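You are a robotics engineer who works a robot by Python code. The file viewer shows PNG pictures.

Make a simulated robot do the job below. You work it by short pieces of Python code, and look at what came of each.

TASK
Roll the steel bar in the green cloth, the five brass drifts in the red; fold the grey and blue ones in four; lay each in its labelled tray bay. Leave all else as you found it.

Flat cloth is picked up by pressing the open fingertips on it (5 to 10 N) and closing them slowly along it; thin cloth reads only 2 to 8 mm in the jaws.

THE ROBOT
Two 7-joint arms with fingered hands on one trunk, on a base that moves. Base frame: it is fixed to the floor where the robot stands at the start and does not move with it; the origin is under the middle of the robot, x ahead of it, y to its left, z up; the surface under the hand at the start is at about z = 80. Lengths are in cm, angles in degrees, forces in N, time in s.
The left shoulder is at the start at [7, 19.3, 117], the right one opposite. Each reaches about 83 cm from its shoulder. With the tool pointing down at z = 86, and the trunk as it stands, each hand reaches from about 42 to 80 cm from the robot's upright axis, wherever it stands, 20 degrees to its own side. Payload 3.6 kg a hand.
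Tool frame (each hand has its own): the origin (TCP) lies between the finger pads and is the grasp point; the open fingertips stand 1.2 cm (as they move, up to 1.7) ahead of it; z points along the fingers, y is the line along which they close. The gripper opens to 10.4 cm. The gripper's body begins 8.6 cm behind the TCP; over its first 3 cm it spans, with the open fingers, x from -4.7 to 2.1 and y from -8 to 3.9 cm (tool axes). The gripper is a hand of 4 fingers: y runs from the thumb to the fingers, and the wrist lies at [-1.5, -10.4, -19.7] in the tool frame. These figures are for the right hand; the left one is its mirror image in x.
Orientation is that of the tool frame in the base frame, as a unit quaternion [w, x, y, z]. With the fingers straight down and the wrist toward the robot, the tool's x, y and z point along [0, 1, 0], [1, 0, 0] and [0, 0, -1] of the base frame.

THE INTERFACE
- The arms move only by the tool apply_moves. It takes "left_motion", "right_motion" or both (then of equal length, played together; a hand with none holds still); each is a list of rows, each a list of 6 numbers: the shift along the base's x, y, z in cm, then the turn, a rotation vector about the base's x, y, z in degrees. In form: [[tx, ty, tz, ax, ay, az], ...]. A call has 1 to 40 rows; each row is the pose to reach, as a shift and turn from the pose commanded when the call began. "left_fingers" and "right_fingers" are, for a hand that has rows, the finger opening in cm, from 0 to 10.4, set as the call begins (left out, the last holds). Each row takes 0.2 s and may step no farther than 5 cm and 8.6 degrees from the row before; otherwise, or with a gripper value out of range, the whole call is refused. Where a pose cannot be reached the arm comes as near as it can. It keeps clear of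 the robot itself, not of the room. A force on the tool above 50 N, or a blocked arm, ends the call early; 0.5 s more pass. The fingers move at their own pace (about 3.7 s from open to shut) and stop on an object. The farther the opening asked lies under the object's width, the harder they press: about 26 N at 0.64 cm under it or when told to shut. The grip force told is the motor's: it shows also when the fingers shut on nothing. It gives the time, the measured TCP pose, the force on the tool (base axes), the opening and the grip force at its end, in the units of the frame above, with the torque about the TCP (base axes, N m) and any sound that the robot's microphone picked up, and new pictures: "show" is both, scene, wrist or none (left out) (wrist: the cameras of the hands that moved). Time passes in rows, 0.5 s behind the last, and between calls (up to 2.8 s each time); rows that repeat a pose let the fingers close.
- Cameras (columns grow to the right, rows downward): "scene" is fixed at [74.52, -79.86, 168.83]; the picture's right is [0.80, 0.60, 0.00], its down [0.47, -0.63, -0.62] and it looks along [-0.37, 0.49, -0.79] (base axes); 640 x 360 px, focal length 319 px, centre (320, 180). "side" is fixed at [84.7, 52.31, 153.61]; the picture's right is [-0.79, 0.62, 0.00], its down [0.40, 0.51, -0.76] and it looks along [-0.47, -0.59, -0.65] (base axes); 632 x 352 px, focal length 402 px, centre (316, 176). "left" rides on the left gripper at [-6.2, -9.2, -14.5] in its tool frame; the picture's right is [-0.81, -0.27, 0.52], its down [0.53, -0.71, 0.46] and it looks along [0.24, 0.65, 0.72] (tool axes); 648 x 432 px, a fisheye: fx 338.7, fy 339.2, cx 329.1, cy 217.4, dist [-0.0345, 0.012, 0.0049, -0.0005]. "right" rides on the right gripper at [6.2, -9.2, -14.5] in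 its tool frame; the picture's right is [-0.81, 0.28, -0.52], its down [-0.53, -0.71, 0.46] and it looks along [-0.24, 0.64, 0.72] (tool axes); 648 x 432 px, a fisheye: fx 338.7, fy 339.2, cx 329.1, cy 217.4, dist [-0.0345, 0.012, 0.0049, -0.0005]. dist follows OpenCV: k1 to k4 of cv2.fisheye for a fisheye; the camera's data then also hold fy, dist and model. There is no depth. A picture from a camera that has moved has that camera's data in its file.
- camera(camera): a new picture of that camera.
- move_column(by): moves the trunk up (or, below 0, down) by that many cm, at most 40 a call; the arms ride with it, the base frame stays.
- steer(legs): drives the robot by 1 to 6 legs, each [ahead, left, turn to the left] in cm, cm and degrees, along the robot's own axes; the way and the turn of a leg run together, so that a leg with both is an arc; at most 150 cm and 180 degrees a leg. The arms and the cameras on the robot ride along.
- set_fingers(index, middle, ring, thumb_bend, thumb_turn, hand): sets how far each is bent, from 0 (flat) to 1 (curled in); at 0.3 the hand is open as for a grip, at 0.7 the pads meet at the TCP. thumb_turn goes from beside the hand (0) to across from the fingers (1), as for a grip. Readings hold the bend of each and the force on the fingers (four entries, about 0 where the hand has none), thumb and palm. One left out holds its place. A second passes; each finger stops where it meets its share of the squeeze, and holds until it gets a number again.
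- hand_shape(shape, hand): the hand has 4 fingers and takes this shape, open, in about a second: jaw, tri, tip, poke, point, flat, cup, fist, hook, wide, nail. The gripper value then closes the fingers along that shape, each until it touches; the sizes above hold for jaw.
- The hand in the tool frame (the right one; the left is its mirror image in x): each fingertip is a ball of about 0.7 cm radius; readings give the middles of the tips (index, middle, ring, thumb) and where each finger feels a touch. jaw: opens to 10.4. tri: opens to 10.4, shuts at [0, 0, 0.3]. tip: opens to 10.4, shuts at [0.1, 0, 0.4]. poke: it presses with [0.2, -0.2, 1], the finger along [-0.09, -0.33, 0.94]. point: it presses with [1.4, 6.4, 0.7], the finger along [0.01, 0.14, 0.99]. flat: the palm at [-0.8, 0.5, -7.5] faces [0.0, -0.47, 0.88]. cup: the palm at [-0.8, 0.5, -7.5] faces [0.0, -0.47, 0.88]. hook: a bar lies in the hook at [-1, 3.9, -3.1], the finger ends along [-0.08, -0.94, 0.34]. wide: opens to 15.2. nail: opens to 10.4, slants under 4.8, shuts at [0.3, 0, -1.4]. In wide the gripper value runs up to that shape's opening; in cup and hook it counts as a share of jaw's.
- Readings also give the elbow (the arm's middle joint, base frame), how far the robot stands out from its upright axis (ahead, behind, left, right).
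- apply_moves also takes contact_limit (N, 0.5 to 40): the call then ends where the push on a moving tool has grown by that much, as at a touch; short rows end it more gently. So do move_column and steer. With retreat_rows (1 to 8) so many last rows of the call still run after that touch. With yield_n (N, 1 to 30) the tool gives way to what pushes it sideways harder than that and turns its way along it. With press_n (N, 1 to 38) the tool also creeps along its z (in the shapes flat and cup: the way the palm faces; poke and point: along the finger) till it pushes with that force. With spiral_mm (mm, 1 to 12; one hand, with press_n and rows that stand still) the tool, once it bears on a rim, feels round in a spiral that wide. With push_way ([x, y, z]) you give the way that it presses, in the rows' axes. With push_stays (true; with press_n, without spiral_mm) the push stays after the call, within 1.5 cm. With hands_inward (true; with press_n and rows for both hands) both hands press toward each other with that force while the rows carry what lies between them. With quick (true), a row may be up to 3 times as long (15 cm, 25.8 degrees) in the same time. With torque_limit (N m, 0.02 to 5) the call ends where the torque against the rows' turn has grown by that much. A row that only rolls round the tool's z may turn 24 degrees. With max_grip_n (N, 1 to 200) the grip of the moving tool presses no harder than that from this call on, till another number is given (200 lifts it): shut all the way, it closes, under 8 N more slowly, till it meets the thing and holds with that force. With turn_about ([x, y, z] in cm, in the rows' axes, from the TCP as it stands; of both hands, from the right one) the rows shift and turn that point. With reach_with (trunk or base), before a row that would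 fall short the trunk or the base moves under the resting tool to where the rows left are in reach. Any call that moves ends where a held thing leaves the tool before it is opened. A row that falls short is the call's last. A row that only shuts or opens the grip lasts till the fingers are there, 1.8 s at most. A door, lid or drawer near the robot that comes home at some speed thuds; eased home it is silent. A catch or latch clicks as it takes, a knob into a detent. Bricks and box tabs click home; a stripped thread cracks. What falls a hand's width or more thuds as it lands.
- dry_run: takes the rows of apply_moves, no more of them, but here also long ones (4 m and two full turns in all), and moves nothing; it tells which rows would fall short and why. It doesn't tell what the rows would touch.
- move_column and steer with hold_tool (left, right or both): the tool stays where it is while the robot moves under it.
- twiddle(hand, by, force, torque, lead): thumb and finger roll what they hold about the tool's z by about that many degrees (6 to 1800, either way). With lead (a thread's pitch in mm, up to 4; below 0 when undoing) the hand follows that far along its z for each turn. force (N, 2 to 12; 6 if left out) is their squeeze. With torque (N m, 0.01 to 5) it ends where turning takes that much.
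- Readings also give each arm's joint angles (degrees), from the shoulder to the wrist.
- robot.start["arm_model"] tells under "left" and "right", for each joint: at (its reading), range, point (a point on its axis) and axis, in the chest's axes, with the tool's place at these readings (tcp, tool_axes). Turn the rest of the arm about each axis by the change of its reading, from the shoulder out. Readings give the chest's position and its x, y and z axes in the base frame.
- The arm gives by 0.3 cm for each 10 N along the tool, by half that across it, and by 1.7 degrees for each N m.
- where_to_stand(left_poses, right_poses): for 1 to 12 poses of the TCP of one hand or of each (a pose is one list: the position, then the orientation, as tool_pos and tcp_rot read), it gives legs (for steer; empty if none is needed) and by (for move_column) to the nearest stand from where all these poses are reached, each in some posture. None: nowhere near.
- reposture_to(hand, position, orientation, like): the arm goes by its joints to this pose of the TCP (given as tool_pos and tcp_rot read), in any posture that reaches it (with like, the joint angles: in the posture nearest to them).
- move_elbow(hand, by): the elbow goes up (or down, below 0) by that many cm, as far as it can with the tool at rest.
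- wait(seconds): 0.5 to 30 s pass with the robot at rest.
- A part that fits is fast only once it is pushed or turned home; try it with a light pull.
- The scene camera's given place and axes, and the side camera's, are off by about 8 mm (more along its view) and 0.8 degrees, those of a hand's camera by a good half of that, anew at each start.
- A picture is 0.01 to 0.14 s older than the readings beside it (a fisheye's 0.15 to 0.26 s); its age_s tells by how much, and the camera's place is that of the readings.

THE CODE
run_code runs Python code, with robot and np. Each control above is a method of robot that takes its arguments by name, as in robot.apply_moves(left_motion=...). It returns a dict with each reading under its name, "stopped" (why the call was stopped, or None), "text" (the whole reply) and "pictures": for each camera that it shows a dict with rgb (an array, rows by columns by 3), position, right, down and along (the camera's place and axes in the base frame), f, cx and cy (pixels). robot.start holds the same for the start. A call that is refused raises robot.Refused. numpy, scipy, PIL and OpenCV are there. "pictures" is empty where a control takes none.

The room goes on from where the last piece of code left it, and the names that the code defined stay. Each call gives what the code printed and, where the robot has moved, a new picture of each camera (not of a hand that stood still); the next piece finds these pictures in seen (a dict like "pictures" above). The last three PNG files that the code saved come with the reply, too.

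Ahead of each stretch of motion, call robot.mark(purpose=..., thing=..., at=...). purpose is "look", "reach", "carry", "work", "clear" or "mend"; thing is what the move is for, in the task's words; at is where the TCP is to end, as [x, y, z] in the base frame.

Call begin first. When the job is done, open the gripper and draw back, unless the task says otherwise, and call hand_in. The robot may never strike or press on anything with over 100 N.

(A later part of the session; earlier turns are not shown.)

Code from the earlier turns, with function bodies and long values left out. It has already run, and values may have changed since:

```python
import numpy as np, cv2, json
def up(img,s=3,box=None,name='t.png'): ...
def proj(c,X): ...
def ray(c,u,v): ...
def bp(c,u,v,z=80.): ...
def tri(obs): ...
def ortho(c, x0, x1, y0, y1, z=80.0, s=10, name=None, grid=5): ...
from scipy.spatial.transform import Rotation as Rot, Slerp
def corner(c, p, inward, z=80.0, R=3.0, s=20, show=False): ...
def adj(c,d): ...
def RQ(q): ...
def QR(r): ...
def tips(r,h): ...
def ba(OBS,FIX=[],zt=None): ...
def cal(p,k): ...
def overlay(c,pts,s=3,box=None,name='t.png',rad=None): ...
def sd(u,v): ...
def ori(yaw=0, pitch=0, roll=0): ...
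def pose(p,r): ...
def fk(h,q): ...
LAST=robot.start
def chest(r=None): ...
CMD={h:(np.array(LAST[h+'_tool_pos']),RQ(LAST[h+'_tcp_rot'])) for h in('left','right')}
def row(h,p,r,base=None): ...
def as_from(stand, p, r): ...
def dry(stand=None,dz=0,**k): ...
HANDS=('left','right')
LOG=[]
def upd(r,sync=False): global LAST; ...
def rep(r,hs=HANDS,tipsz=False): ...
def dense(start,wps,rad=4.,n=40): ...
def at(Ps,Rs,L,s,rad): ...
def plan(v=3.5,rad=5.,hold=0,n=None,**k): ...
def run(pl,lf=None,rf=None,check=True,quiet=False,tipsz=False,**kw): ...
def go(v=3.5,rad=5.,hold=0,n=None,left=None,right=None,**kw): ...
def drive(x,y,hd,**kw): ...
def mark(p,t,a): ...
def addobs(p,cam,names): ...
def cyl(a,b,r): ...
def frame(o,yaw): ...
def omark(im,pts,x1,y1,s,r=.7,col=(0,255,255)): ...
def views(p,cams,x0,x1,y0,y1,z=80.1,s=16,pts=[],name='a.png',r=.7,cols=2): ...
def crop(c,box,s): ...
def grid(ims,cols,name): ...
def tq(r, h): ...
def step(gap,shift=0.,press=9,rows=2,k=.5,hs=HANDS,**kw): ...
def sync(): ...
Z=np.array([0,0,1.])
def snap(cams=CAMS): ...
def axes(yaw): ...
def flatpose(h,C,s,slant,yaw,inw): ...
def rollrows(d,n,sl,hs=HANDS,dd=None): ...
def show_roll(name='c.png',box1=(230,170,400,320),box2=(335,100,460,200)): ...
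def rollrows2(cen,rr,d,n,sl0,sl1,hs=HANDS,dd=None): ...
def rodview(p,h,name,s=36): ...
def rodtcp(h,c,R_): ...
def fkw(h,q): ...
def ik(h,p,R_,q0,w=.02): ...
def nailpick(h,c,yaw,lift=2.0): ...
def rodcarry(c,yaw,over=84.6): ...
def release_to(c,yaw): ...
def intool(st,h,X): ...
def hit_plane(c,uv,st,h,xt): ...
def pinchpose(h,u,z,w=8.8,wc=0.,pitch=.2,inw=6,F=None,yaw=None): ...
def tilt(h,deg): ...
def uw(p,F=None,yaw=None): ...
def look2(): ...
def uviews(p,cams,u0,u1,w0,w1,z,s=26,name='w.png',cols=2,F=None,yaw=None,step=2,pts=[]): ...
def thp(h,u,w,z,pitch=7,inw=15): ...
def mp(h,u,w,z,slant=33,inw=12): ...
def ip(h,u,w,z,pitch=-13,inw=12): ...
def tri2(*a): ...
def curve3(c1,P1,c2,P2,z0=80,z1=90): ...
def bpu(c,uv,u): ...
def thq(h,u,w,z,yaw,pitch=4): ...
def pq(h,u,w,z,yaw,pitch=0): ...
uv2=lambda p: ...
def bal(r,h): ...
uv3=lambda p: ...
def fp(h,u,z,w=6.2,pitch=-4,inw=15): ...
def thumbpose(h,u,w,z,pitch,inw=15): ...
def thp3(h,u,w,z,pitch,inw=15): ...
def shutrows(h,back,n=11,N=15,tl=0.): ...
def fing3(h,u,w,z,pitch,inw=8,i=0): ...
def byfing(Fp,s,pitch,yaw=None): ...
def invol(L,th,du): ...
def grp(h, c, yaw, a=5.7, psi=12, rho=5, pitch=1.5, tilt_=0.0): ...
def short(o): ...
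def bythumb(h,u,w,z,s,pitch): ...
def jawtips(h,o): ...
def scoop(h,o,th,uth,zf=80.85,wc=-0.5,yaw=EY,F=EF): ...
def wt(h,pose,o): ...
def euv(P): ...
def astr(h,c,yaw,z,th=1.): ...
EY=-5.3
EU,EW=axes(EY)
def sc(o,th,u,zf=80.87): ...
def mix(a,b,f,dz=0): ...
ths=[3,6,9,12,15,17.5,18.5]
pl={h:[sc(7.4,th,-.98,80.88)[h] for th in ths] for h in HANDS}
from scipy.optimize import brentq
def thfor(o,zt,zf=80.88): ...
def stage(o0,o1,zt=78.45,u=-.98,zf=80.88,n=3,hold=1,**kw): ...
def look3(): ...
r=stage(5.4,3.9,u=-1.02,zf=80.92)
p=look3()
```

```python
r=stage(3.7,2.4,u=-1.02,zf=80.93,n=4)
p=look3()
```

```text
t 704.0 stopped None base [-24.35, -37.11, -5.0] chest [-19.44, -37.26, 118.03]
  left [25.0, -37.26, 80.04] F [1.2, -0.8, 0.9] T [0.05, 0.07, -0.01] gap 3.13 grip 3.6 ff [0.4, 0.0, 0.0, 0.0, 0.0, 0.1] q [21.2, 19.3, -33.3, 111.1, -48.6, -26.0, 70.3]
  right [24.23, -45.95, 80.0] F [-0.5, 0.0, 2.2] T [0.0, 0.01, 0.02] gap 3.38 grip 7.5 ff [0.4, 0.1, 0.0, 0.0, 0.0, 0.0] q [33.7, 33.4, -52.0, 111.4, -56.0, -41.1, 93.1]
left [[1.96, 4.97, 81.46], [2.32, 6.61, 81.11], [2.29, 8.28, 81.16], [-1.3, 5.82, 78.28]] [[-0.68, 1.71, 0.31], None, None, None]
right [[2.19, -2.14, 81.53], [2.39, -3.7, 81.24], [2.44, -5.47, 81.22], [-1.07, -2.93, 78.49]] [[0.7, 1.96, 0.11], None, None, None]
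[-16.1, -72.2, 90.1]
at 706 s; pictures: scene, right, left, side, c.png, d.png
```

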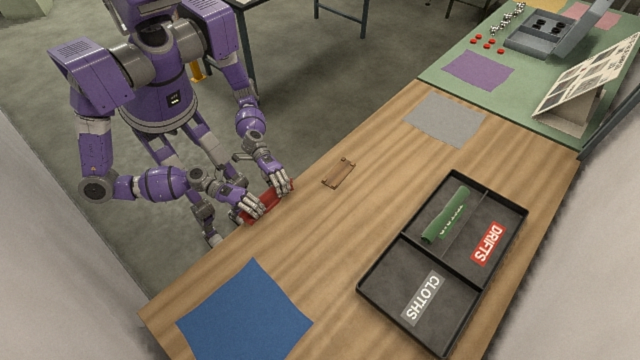

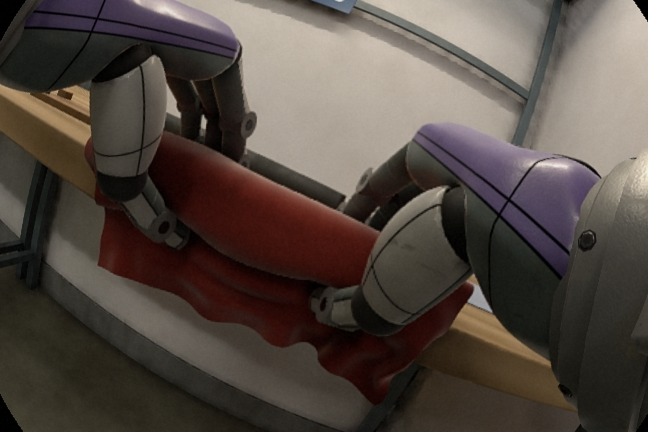

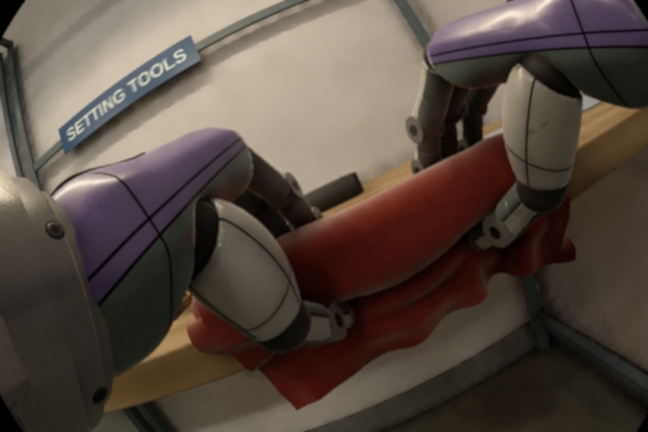

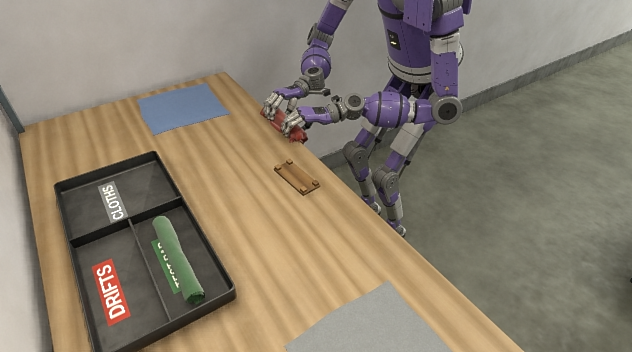

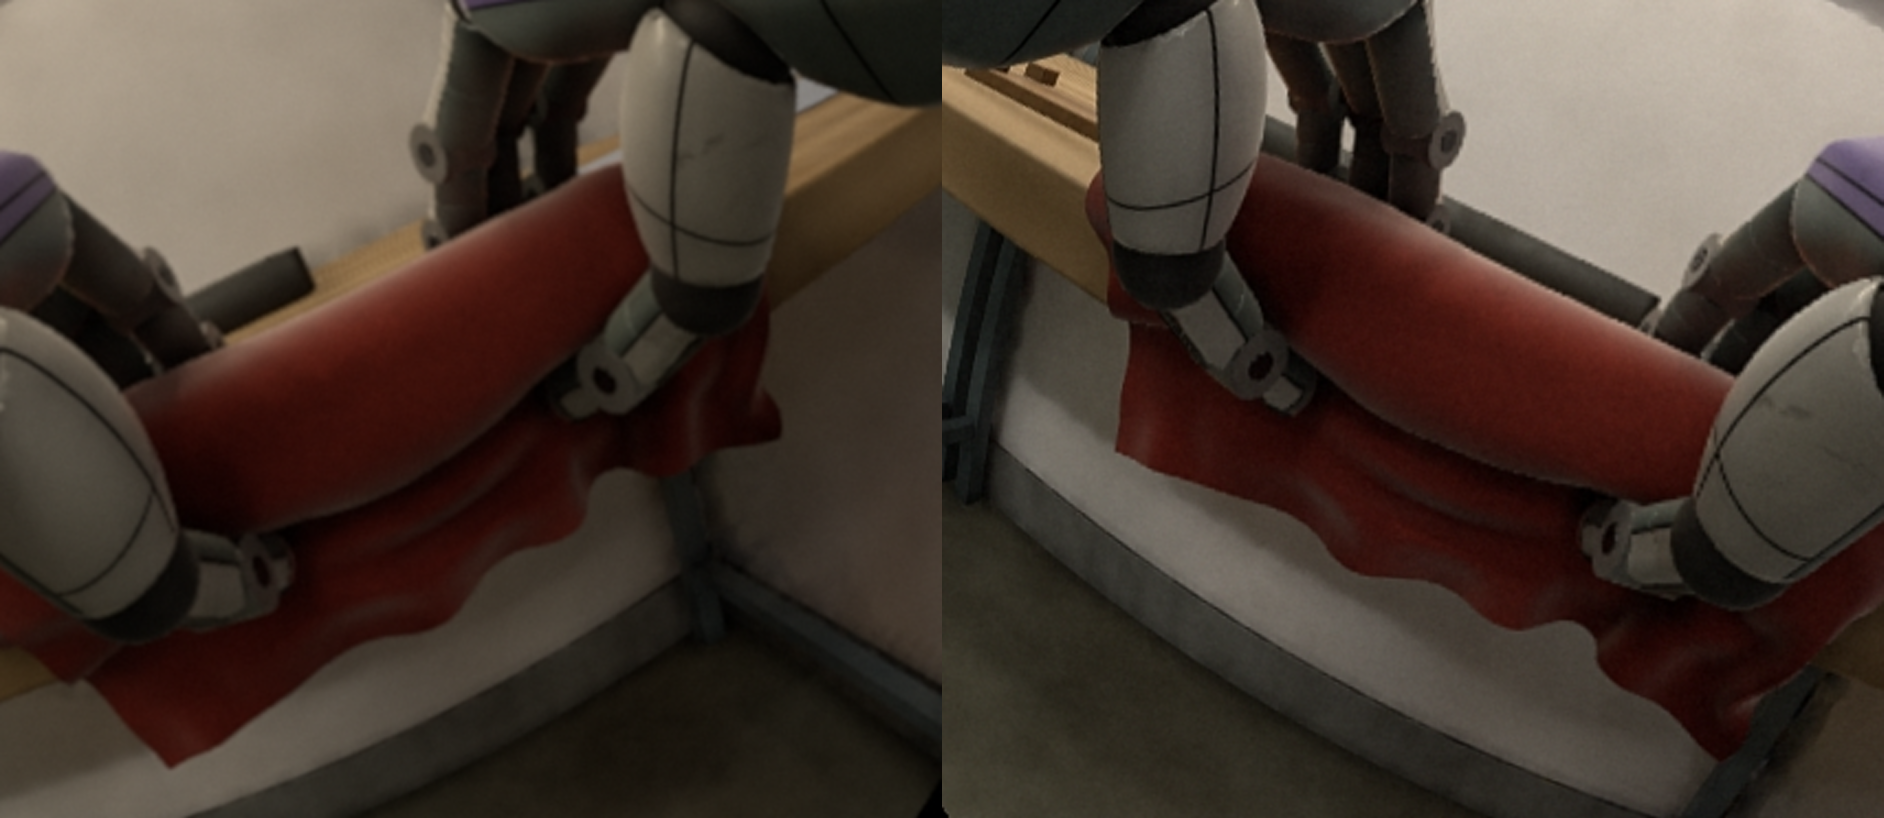

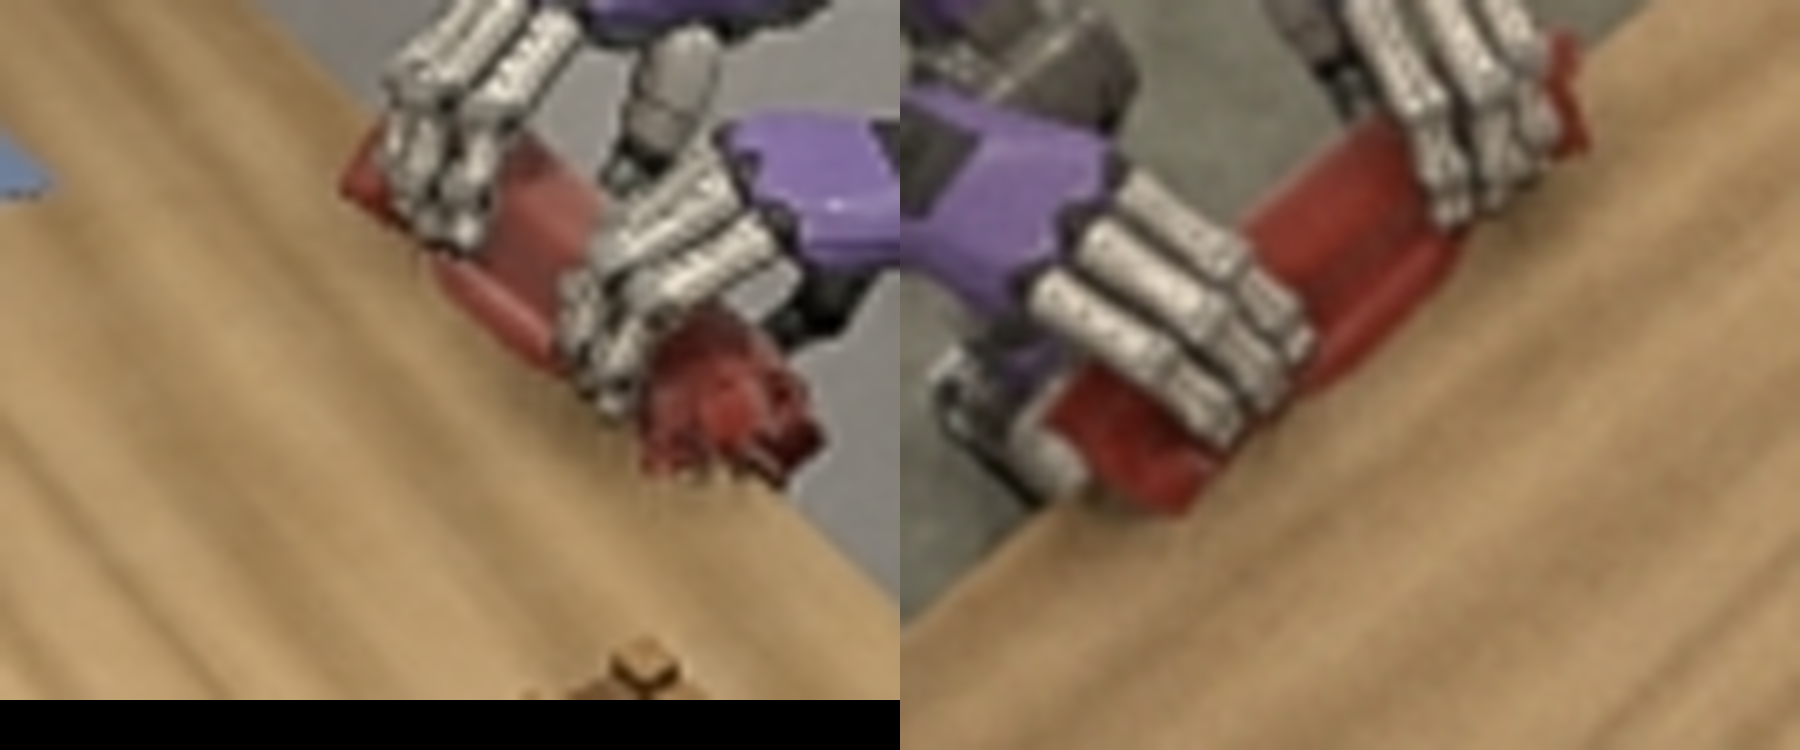

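```python
d=-EU*.25-Z*.2
r=run({h:[(CMD[h][0]+d*min(1,(i+1)/2),CMD[h][1]) for i in range(8)] for h in HANDS},lf=0.,rf=0.,max_grip_n=20)
for h in HANDS: print(h,euv(tips(r,h)).tolist(),r.get(h+'_touch'),r[h+'_fingertips'],r.get(h+'_mean force'))
p=look3()
```

```text
t 712.0 stopped None base [-24.35, -37.11, -5.0] chest [-19.51, -37.25, 118.03]
  left [24.69, -37.21, 79.94] F [1.1, -0.7, 3.0] T [0.02, -0.06, 0.03] gap 2.3 grip 13.7 ff [2.2, 0.2, 0.1, 0.1, 0.1, 0.1] q [20.4, 19.0, -32.9, 111.1, -49.6, -25.4, 70.7]
  right [23.85, -45.89, 79.96] F [-3.6, 0.3, 5.0] T [0.04, -0.06, 0.03] gap 2.45 grip 20.2 ff [2.4, 1.1, 0.1, 0.0, 0.3, 0.0] q [33.1, 33.5, -51.9, 111.7, -56.7, -41.2, 93.5]
left [[1.42, 4.98, 81.06], [1.68, 6.61, 80.71], [1.68, 8.37, 80.76], [-1.06, 5.74, 78.89]] [[-0.61, 1.46, 0.3], None, None, None] [[-0.62, 1.92, 0.44], [1.06, 1.77, 0.43], [2.75, 1.71, -0.06], [-0.1, -1.41, 0.12]] [0.79, -0.6, 2.14]
right [[1.44, -2.04, 81.27], [1.74, -3.66, 80.93], [1.71, -5.44, 80.99], [-0.93, -2.82, 79.28]] [[0.62, 1.57, 0.33], [-0.86, 1.44, 0.1], None, None] [[0.71, 2.09, 0.37], [-0.97, 1.98, 0.39], [-2.67, 1.91, -0.14], [0.17, -1.03, -0.02]] [-3.72, 0.4, 4.84]
at 713 s; pictures: scene, right, left, side, c.png, d.png
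```

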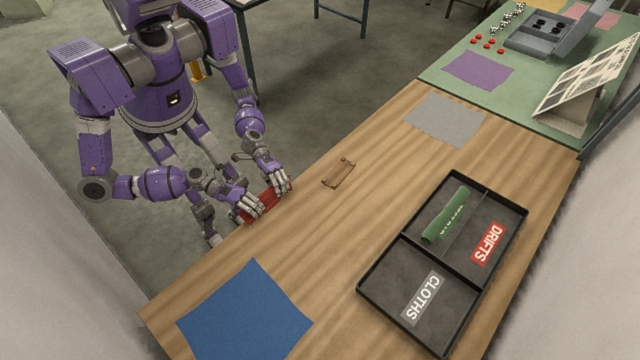

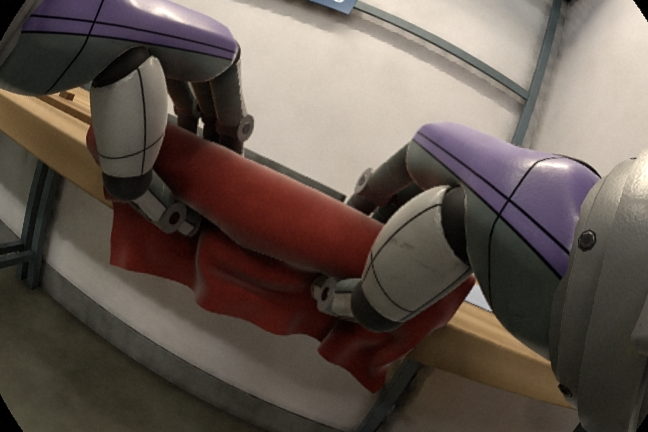

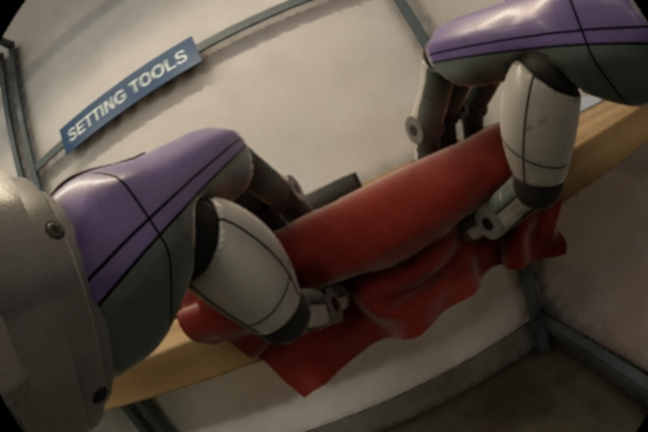

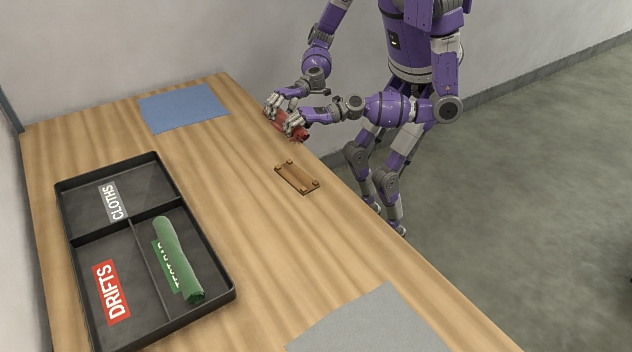

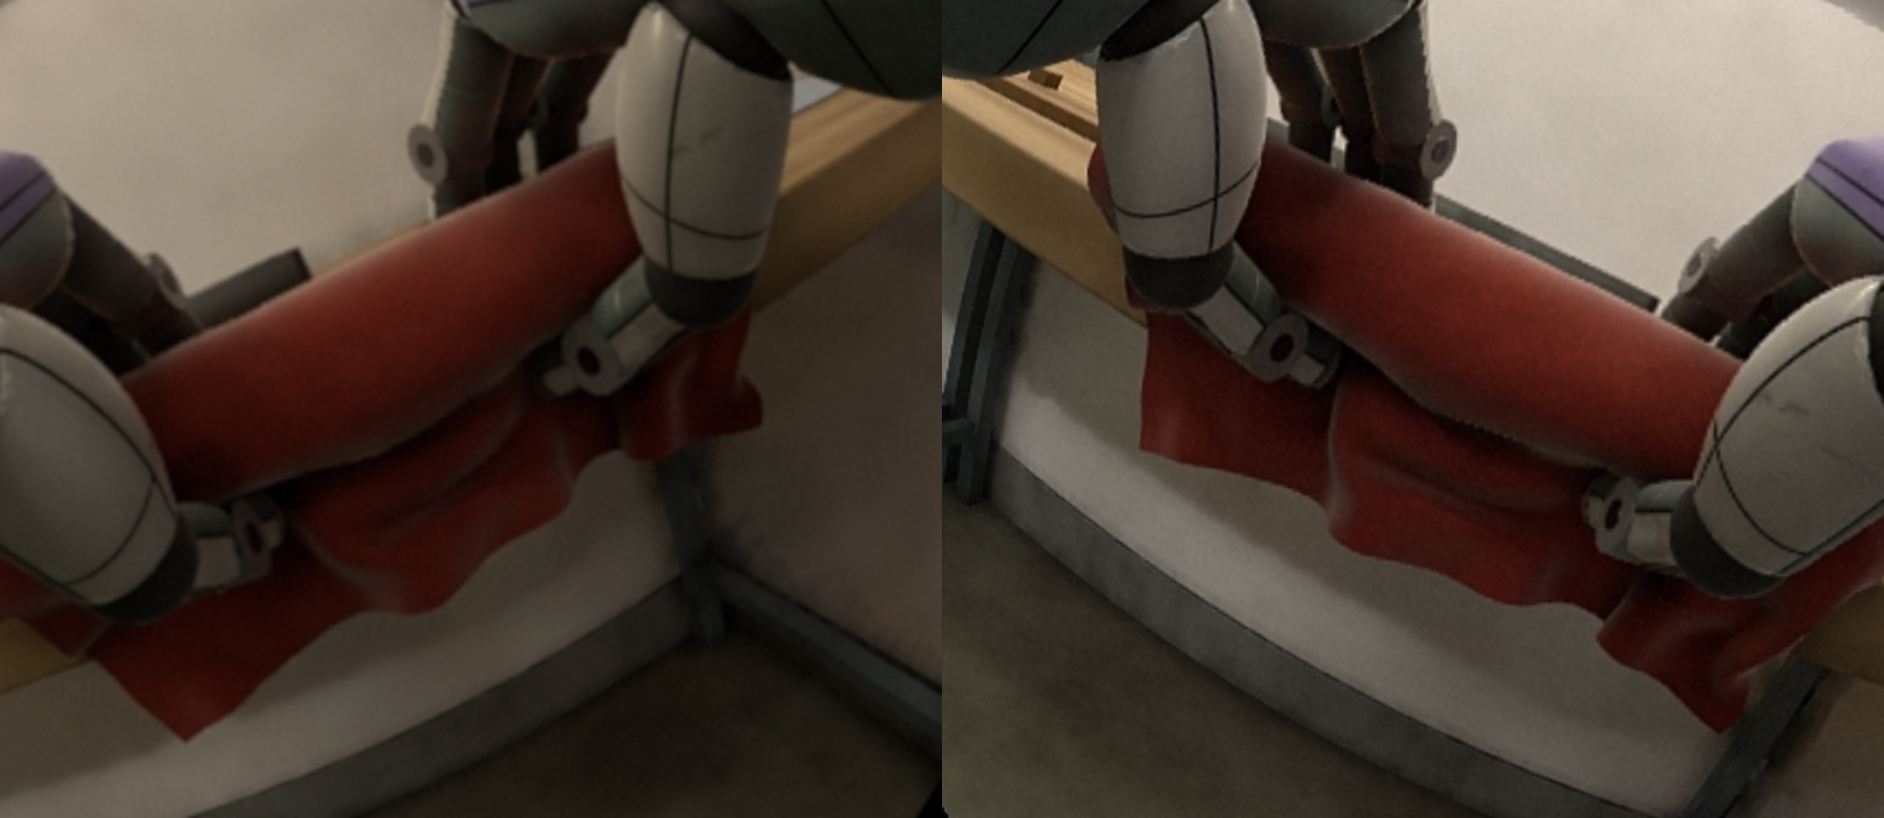

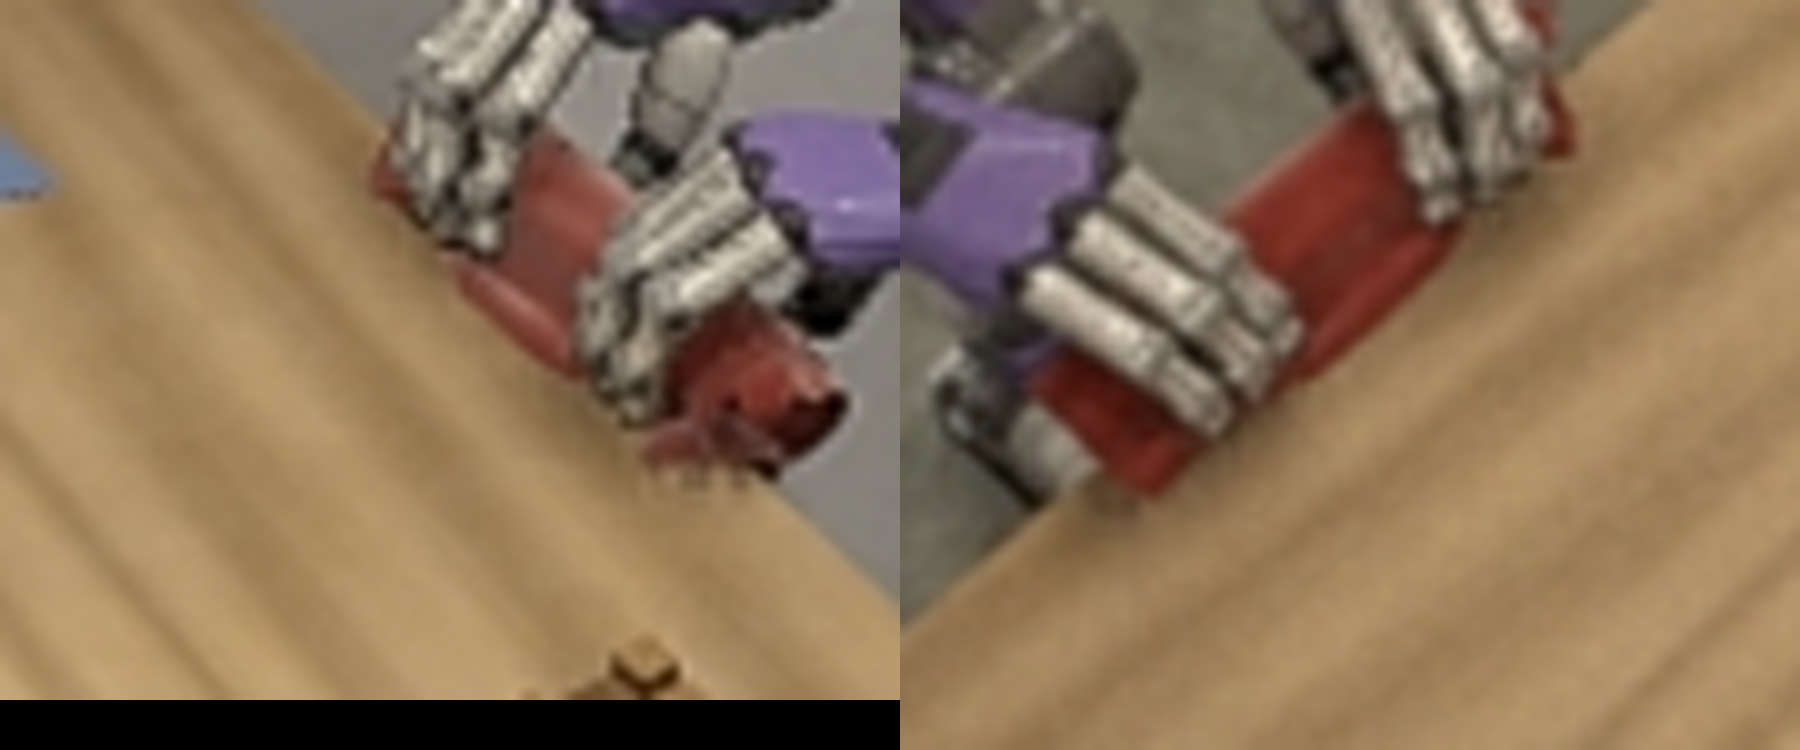

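```python
mark('carry','red roll of drifts',CMD['right'][0]+Z*5+EU*7)
ds=[-EU*.1+Z*.25,-EU*.2+Z*.55,-EU*.2+Z*.9,-EU*.2+Z*1.3,-EU*.1+Z*1.7,Z*2.0,Z*2.0,Z*2.0]
r=run({h:[(CMD[h][0]+d,CMD[h][1]) for d in ds] for h in HANDS})
for h in HANDS: print(h,euv(tips(r,h)).tolist(),r.get(h+'_touch'),r[h+'_fingertips'],r.get(h+'_mean force'))
p=look3()
```

```text
t 715.5 stopped None base [-24.35, -37.11, -5.0] chest [-19.38, -37.26, 118.03]
  left [24.76, -37.27, 81.81] F [-0.2, -2.0, -5.4] T [0.04, 0.02, 0.01] gap 1.62 grip 20.5 ff [0.9, 0.3, 0.1, 0.0, 0.1, 0.1] q [22.0, 21.1, -34.6, 114.9, -44.7, -29.5, 67.4]
  right [23.94, -45.89, 81.83] F [0.2, 2.2, -4.2] T [-0.01, 0.0, -0.05] gap 1.76 grip 19.9 ff [0.6, 0.4, 0.1, 0.1, 1.1, 0.1] q [34.5, 34.7, -52.4, 115.5, -51.8, -43.8, 89.3]
left [[1.21, 5.1, 82.61], [1.17, 6.61, 82.34], [1.33, 8.42, 82.01], [-0.94, 5.72, 80.85]] [[-0.6, 0.97, 0.0], None, None, None] [[-0.47, 1.48, 0.42], [1.02, 1.18, 0.2], [2.85, 0.97, 0.06], [-0.07, -1.32, 0.08]] [0.28, -1.14, -5.9]
right [[1.19, -1.98, 82.75], [1.25, -3.78, 82.39], [1.38, -5.44, 82.25], [-0.78, -2.77, 80.98]] [[0.75, 1.08, -0.06], [-0.94, 0.8, -0.08], None, [0.22, -0.86, -1.0]] [[0.78, 1.58, 0.42], [-1.03, 1.28, 0.25], [-2.68, 1.19, 0.01], [0.17, -1.1, 0.15]] [-0.89, 0.92, -3.98]
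at 716 s; pictures: scene, right, left, side, c.png, d.png
```

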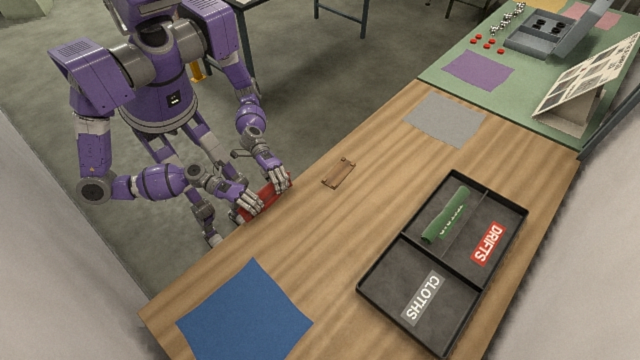

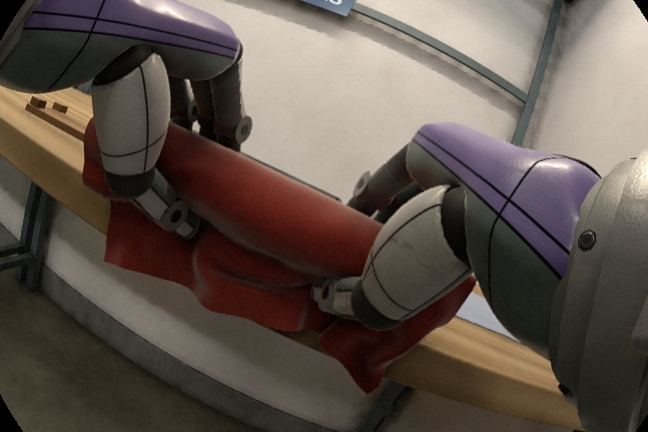

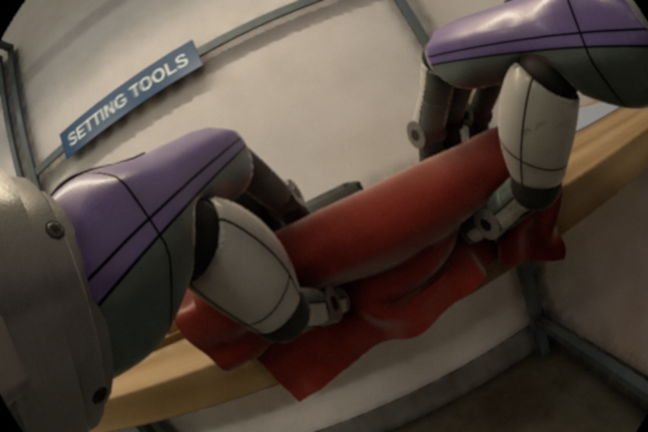

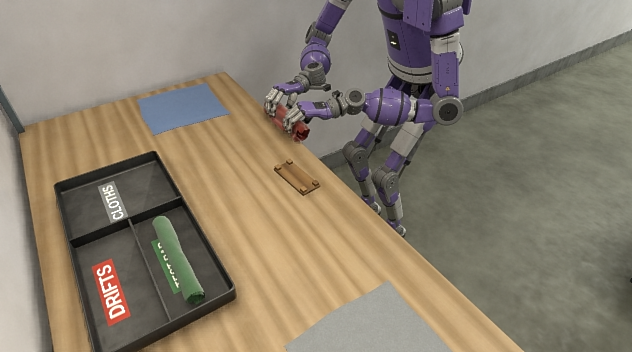

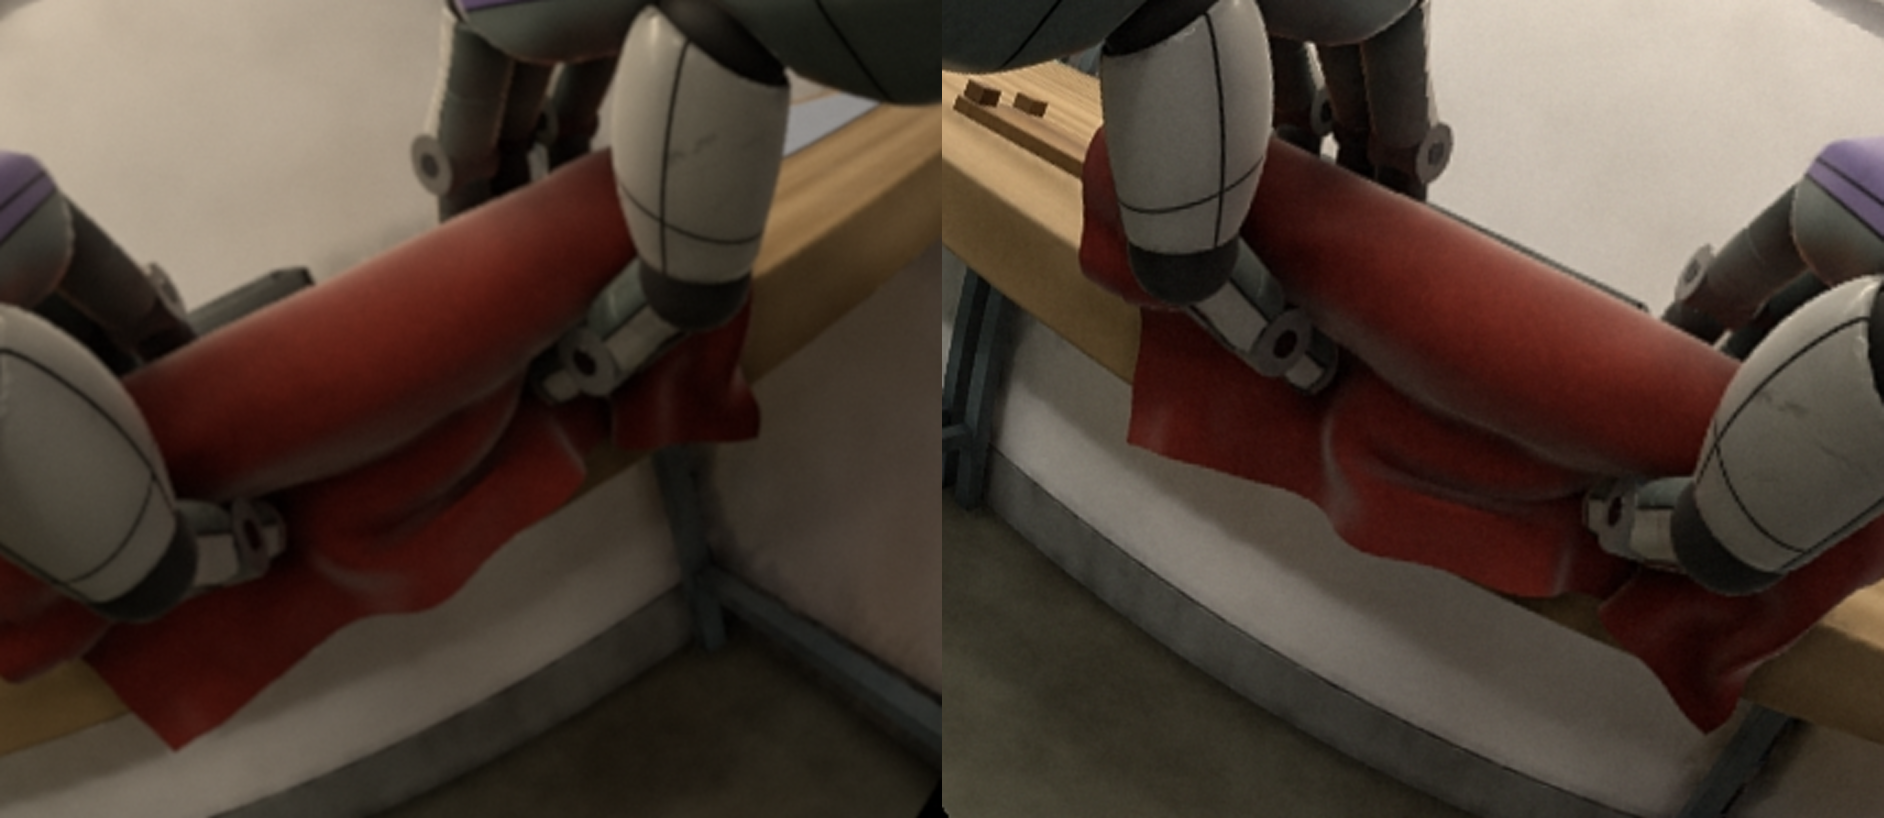

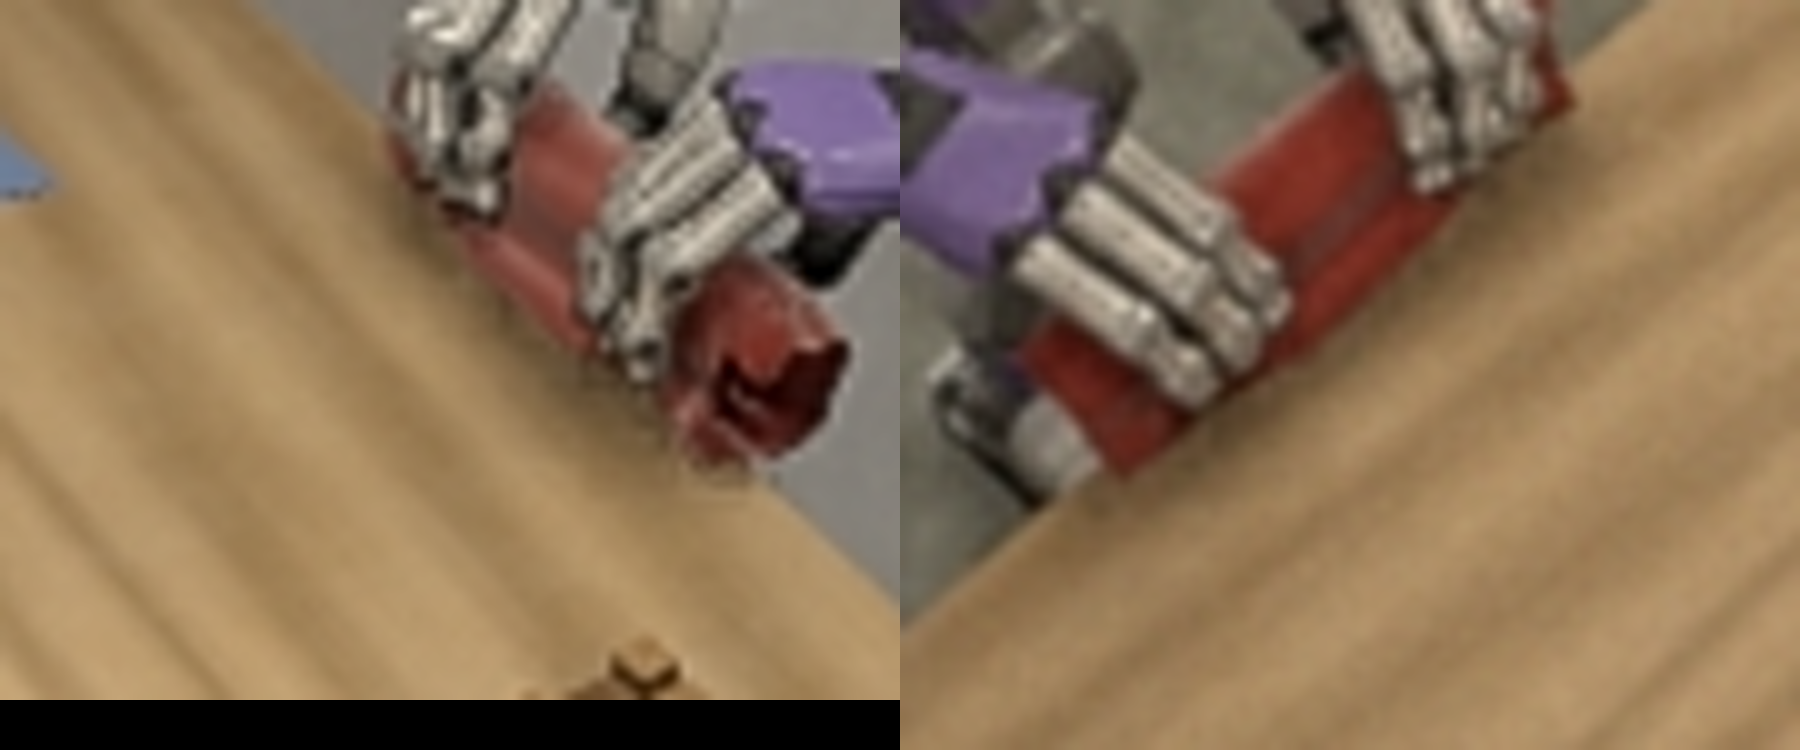

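```python
def RA(yaw,th): return Rot.from_euler('z',yaw,degrees=True)*Rot.from_euler('y',-th,degrees=True)
TH0=thfor(2.4,78.45,80.93);CM=(CMD['left'][0]+CMD['right'][0])/2
REL={h:(RA(EY,TH0).inv().apply(CMD[h][0]-CM),RA(EY,TH0).inv()*CMD[h][1]) for h in HANDS}
print(TH0,{h:REL[h][0].round(2) for h in HANDS})
def rig(h,c,yaw,th): return np.array(c,float)+RA(yaw,th).apply(REL[h][0]),RA(yaw,th)*REL[h][1]
way=[(CM+Z*.7+EU*.1,TH0),(CM+Z*1.7+EU*.7,TH0-.5),(CM+Z*2.8+EU*1.8,TH0-2),(CM+Z*4+EU*3.2,TH0-4.5),(CM+Z*5.3+EU*4.9,TH0-7.5),(CM+Z*6.6+EU*6.7,TH0-11),(CM+Z*7.8+EU*8.5,TH0-14.5),(CM+Z*8.9+EU*10.1,TH0-17.5),(CM+Z*9.7+EU*11.3,TH0-20),(CM+Z*10.2+EU*12,TH0-21.4)]
r=run({h:[rig(h,c,EY,th) for c,th in way] for h in HANDS})
for h in HANDS: print(h,r.get(h+'_touch'),r[h+'_fingertips'])
p=snap()
BAY=np.array([87.1,-12.5,0])
for st,th in(((10,-6.3,-4.6),8),((12,-6.4,-4.6),8),((12,-6.4,-4.6),4),((14,-6.6,-4.6),4)):
    print(st,th);dry(stand=st,**{h:[rig(h,BAY+EU*3+Z*88,-4.6,th+6),rig(h,BAY+EU*3+Z*85,-4.6,th+4),rig(h,BAY+Z*81.7,-4.6,th)] for h in HANDS})
```

```text
44.07894605074643 {'left': array([ 0.  ,  4.35, -0.  ]), 'right': array([-0.  , -4.35,  0.  ])}
t 718.8 stopped None base [-24.35, -37.11, -5.0] chest [-19.36, -37.27, 118.07]
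  left [36.72, -38.43, 91.96] F [-0.7, -1.6, -6.2] T [0.01, -0.01, -0.01] gap 1.4 grip 20.3 ff [1.6, 0.4, 0.1, 0.1, 0.3, 0.1] q [63.4, 23.2, -39.9, 106.8, 11.9, -63.9, 47.3]
  right [35.86, -47.03, 91.95] F [0.2, 1.5, -4.3] T [0.03, -0.07, -0.05] gap 1.73 grip 20.1 ff [0.8, 0.5, 0.1, 0.1, 0.9, 0.0] q [71.7, 32.6, -52.7, 108.0, 13.5, -61.5, 61.2]
left [[-0.78, 1.73, -1.09], [1.01, 0.59, -0.13], None, None] [[-0.51, 1.43, 0.42], [1.18, 1.16, 0.37], [2.85, 0.97, 0.06], [-0.08, -1.36, 0.24]]
right [[0.8, 1.15, -0.03], [-1.04, 0.84, -0.11], None, [0.14, -0.87, -0.95]] [[0.78, 1.58, 0.42], [-1.03, 1.28, 0.25], [-2.68, 1.19, 0.01], [0.17, -1.1, 0.15]]
(10, -6.3, -4.6) 8
left hand would fall short: row 1, 2, 3 (row 1: the arm is stretched; short by 1.1 cm and 0.0 degrees; the last pose is in reach with the trunk moved by -5.0 cm; with reach_with the robot looks for a place from which the rows are in reach)
right hand would fall short: row 1, 2, 3 (row 1: the arm is stretched; short by 1.0 cm and 0.0 degrees; the last pose is in reach with the trunk moved by -5.0 cm; with reach_with the robot looks for a place from which the rows are in reach)
left fingertips at the last pose, as now bent (base frame): [[54.4, -40.3, 81.6], [54.3, -38.6, 81.2], [54.5, -37.0, 81.1], [51.8, -39.5, 81.3]]
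right fingertips at the last pose, as now bent (base frame): [[53.9, -47.5, 81.7], [53.6, -49.3, 81.3], [53.5, -50.9, 81.1], [51.2, -48.0, 81.4]]
(12, -6.4, -4.6) 8
left hand would fall short: row 2 (row 2: the arm is stretched; short by 0.9 cm and 1.0 degrees; another posture of the arm reaches the last pose; with reach_with the robot looks for a place from which the rows are in reach)
left fingertips at the last pose, as now bent (base frame): [[52.4, -40.2, 81.6], [52.3, -38.5, 81.2], [52.5, -36.9, 81.1], [49.8, -39.4, 81.3]]
right fingertips at the last pose, as now bent (base frame): [[51.9, -47.4, 81.7], [51.6, -49.1, 81.3], [51.5, -50.8, 81.1], [49.2, -47.9, 81.4]]
(12, -6.4, -4.6) 4
left hand would fall short: row 2, 3 (row 2: the arm is stretched; short by 2.9 cm and 2.0 degrees; the last pose is in reach with the trunk moved by -15.0 cm; with reach_with the robot looks for a place from which the rows are in reach)
right hand would fall short: row 2 (row 2: the arm is stretched; short by 2.6 cm and 2.0 degrees; another posture of the arm reaches the last pose; with reach_with the robot looks for a place from which the rows are in reach)
left fingertips at the last pose, as now bent (base frame): [[52.4, -40.2, 81.5], [52.3, -38.5, 81.2], [52.5, -36.9, 81.0], [49.7, -39.4, 81.4]]
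right fingertips at the last pose, as now bent (base frame): [[51.9, -47.4, 81.6], [51.6, -49.1, 81.2], [51.4, -50.8, 81.0], [49.2, -47.9, 81.5]]
(14, -6.6, -4.6) 4
every row is in reach
left fingertips at the last pose, as now bent (base frame): [[50.4, -40.0, 81.5], [50.3, -38.3, 81.2], [50.5, -36.7, 81.0], [47.7, -39.2, 81.4]]
right fingertips at the last pose, as now bent (base frame): [[49.9, -47.2, 81.6], [49.6, -48.9, 81.2], [49.4, -50.5, 81.0], [47.2, -47.6, 81.5]]
at 722 s; pictures: scene, right, left, side
```

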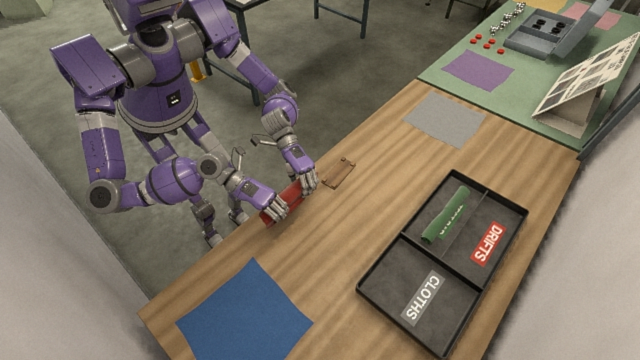

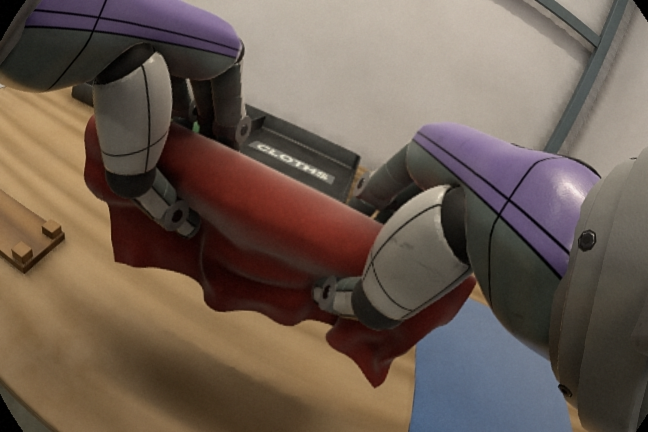

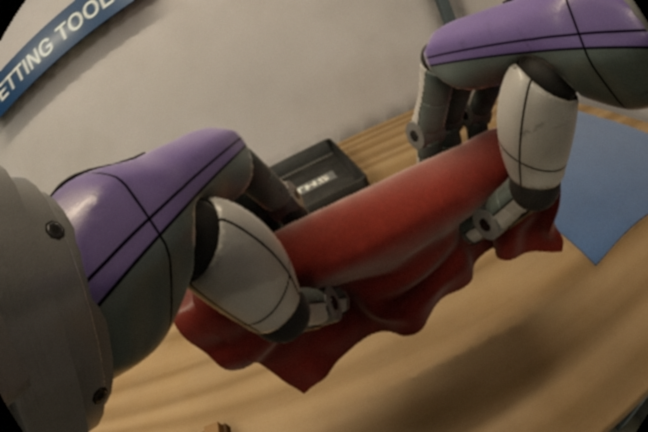

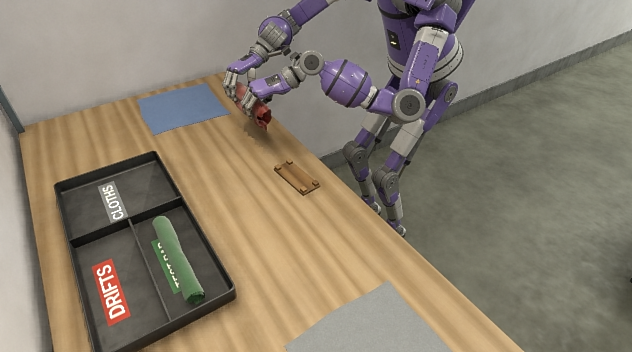

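```python
print(sorted({tuple(np.round(r['robot x, y, heading'],0)) for r in LOG if 'robot x, y, heading' in r}))
p=snap(['scene','side'])
import inspect;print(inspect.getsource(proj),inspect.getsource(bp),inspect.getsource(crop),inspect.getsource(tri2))
ims=[]
bx,by,bh=LAST['robot x, y, heading'];BF=frame((bx,by),bh)
for k,box in(('scene',(90,20,290,260)),('side',(300,0,500,240))):
    c=cal(p,k);s=4;im=np.array(crop(p[k],box,s)).copy()
    for z,col in((80,(0,255,255)),(76,(255,255,0)),(5,(255,0,0))):
        for u in (0,5,10,13):
            P=np.array([BF(u,w,z) for w in(-20,20)]);q=np.array([proj(c,x) for x in P]).reshape(2,2)
            q=((q-box[:2]+.5)*s).astype(int);cv2.line(im,tuple(q[0].tolist()),tuple(q[1].tolist()),col,1)
    ims.append(im)
grid(ims,2,'a.png')
```

```text
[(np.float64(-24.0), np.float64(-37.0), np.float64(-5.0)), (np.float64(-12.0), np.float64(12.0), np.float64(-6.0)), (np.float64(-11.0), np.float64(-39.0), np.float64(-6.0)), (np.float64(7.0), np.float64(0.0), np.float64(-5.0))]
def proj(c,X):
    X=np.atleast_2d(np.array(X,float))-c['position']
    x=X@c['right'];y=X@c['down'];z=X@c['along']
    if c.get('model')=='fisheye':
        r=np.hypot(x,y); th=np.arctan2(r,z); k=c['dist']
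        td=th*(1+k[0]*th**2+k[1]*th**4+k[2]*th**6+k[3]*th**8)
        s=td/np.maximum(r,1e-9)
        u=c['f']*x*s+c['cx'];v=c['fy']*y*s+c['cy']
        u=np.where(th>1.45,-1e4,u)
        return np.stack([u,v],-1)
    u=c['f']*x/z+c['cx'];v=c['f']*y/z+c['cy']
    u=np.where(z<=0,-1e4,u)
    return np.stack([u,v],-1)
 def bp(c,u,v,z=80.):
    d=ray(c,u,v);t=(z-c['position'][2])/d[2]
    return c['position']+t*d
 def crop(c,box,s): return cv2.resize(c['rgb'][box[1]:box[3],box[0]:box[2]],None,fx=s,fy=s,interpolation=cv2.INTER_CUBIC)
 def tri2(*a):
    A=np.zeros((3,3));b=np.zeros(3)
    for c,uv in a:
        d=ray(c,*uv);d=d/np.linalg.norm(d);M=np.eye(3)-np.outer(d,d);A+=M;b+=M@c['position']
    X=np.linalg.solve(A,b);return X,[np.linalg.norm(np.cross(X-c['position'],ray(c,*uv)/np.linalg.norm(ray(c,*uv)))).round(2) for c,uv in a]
at 726 s; pictures: a.png
```

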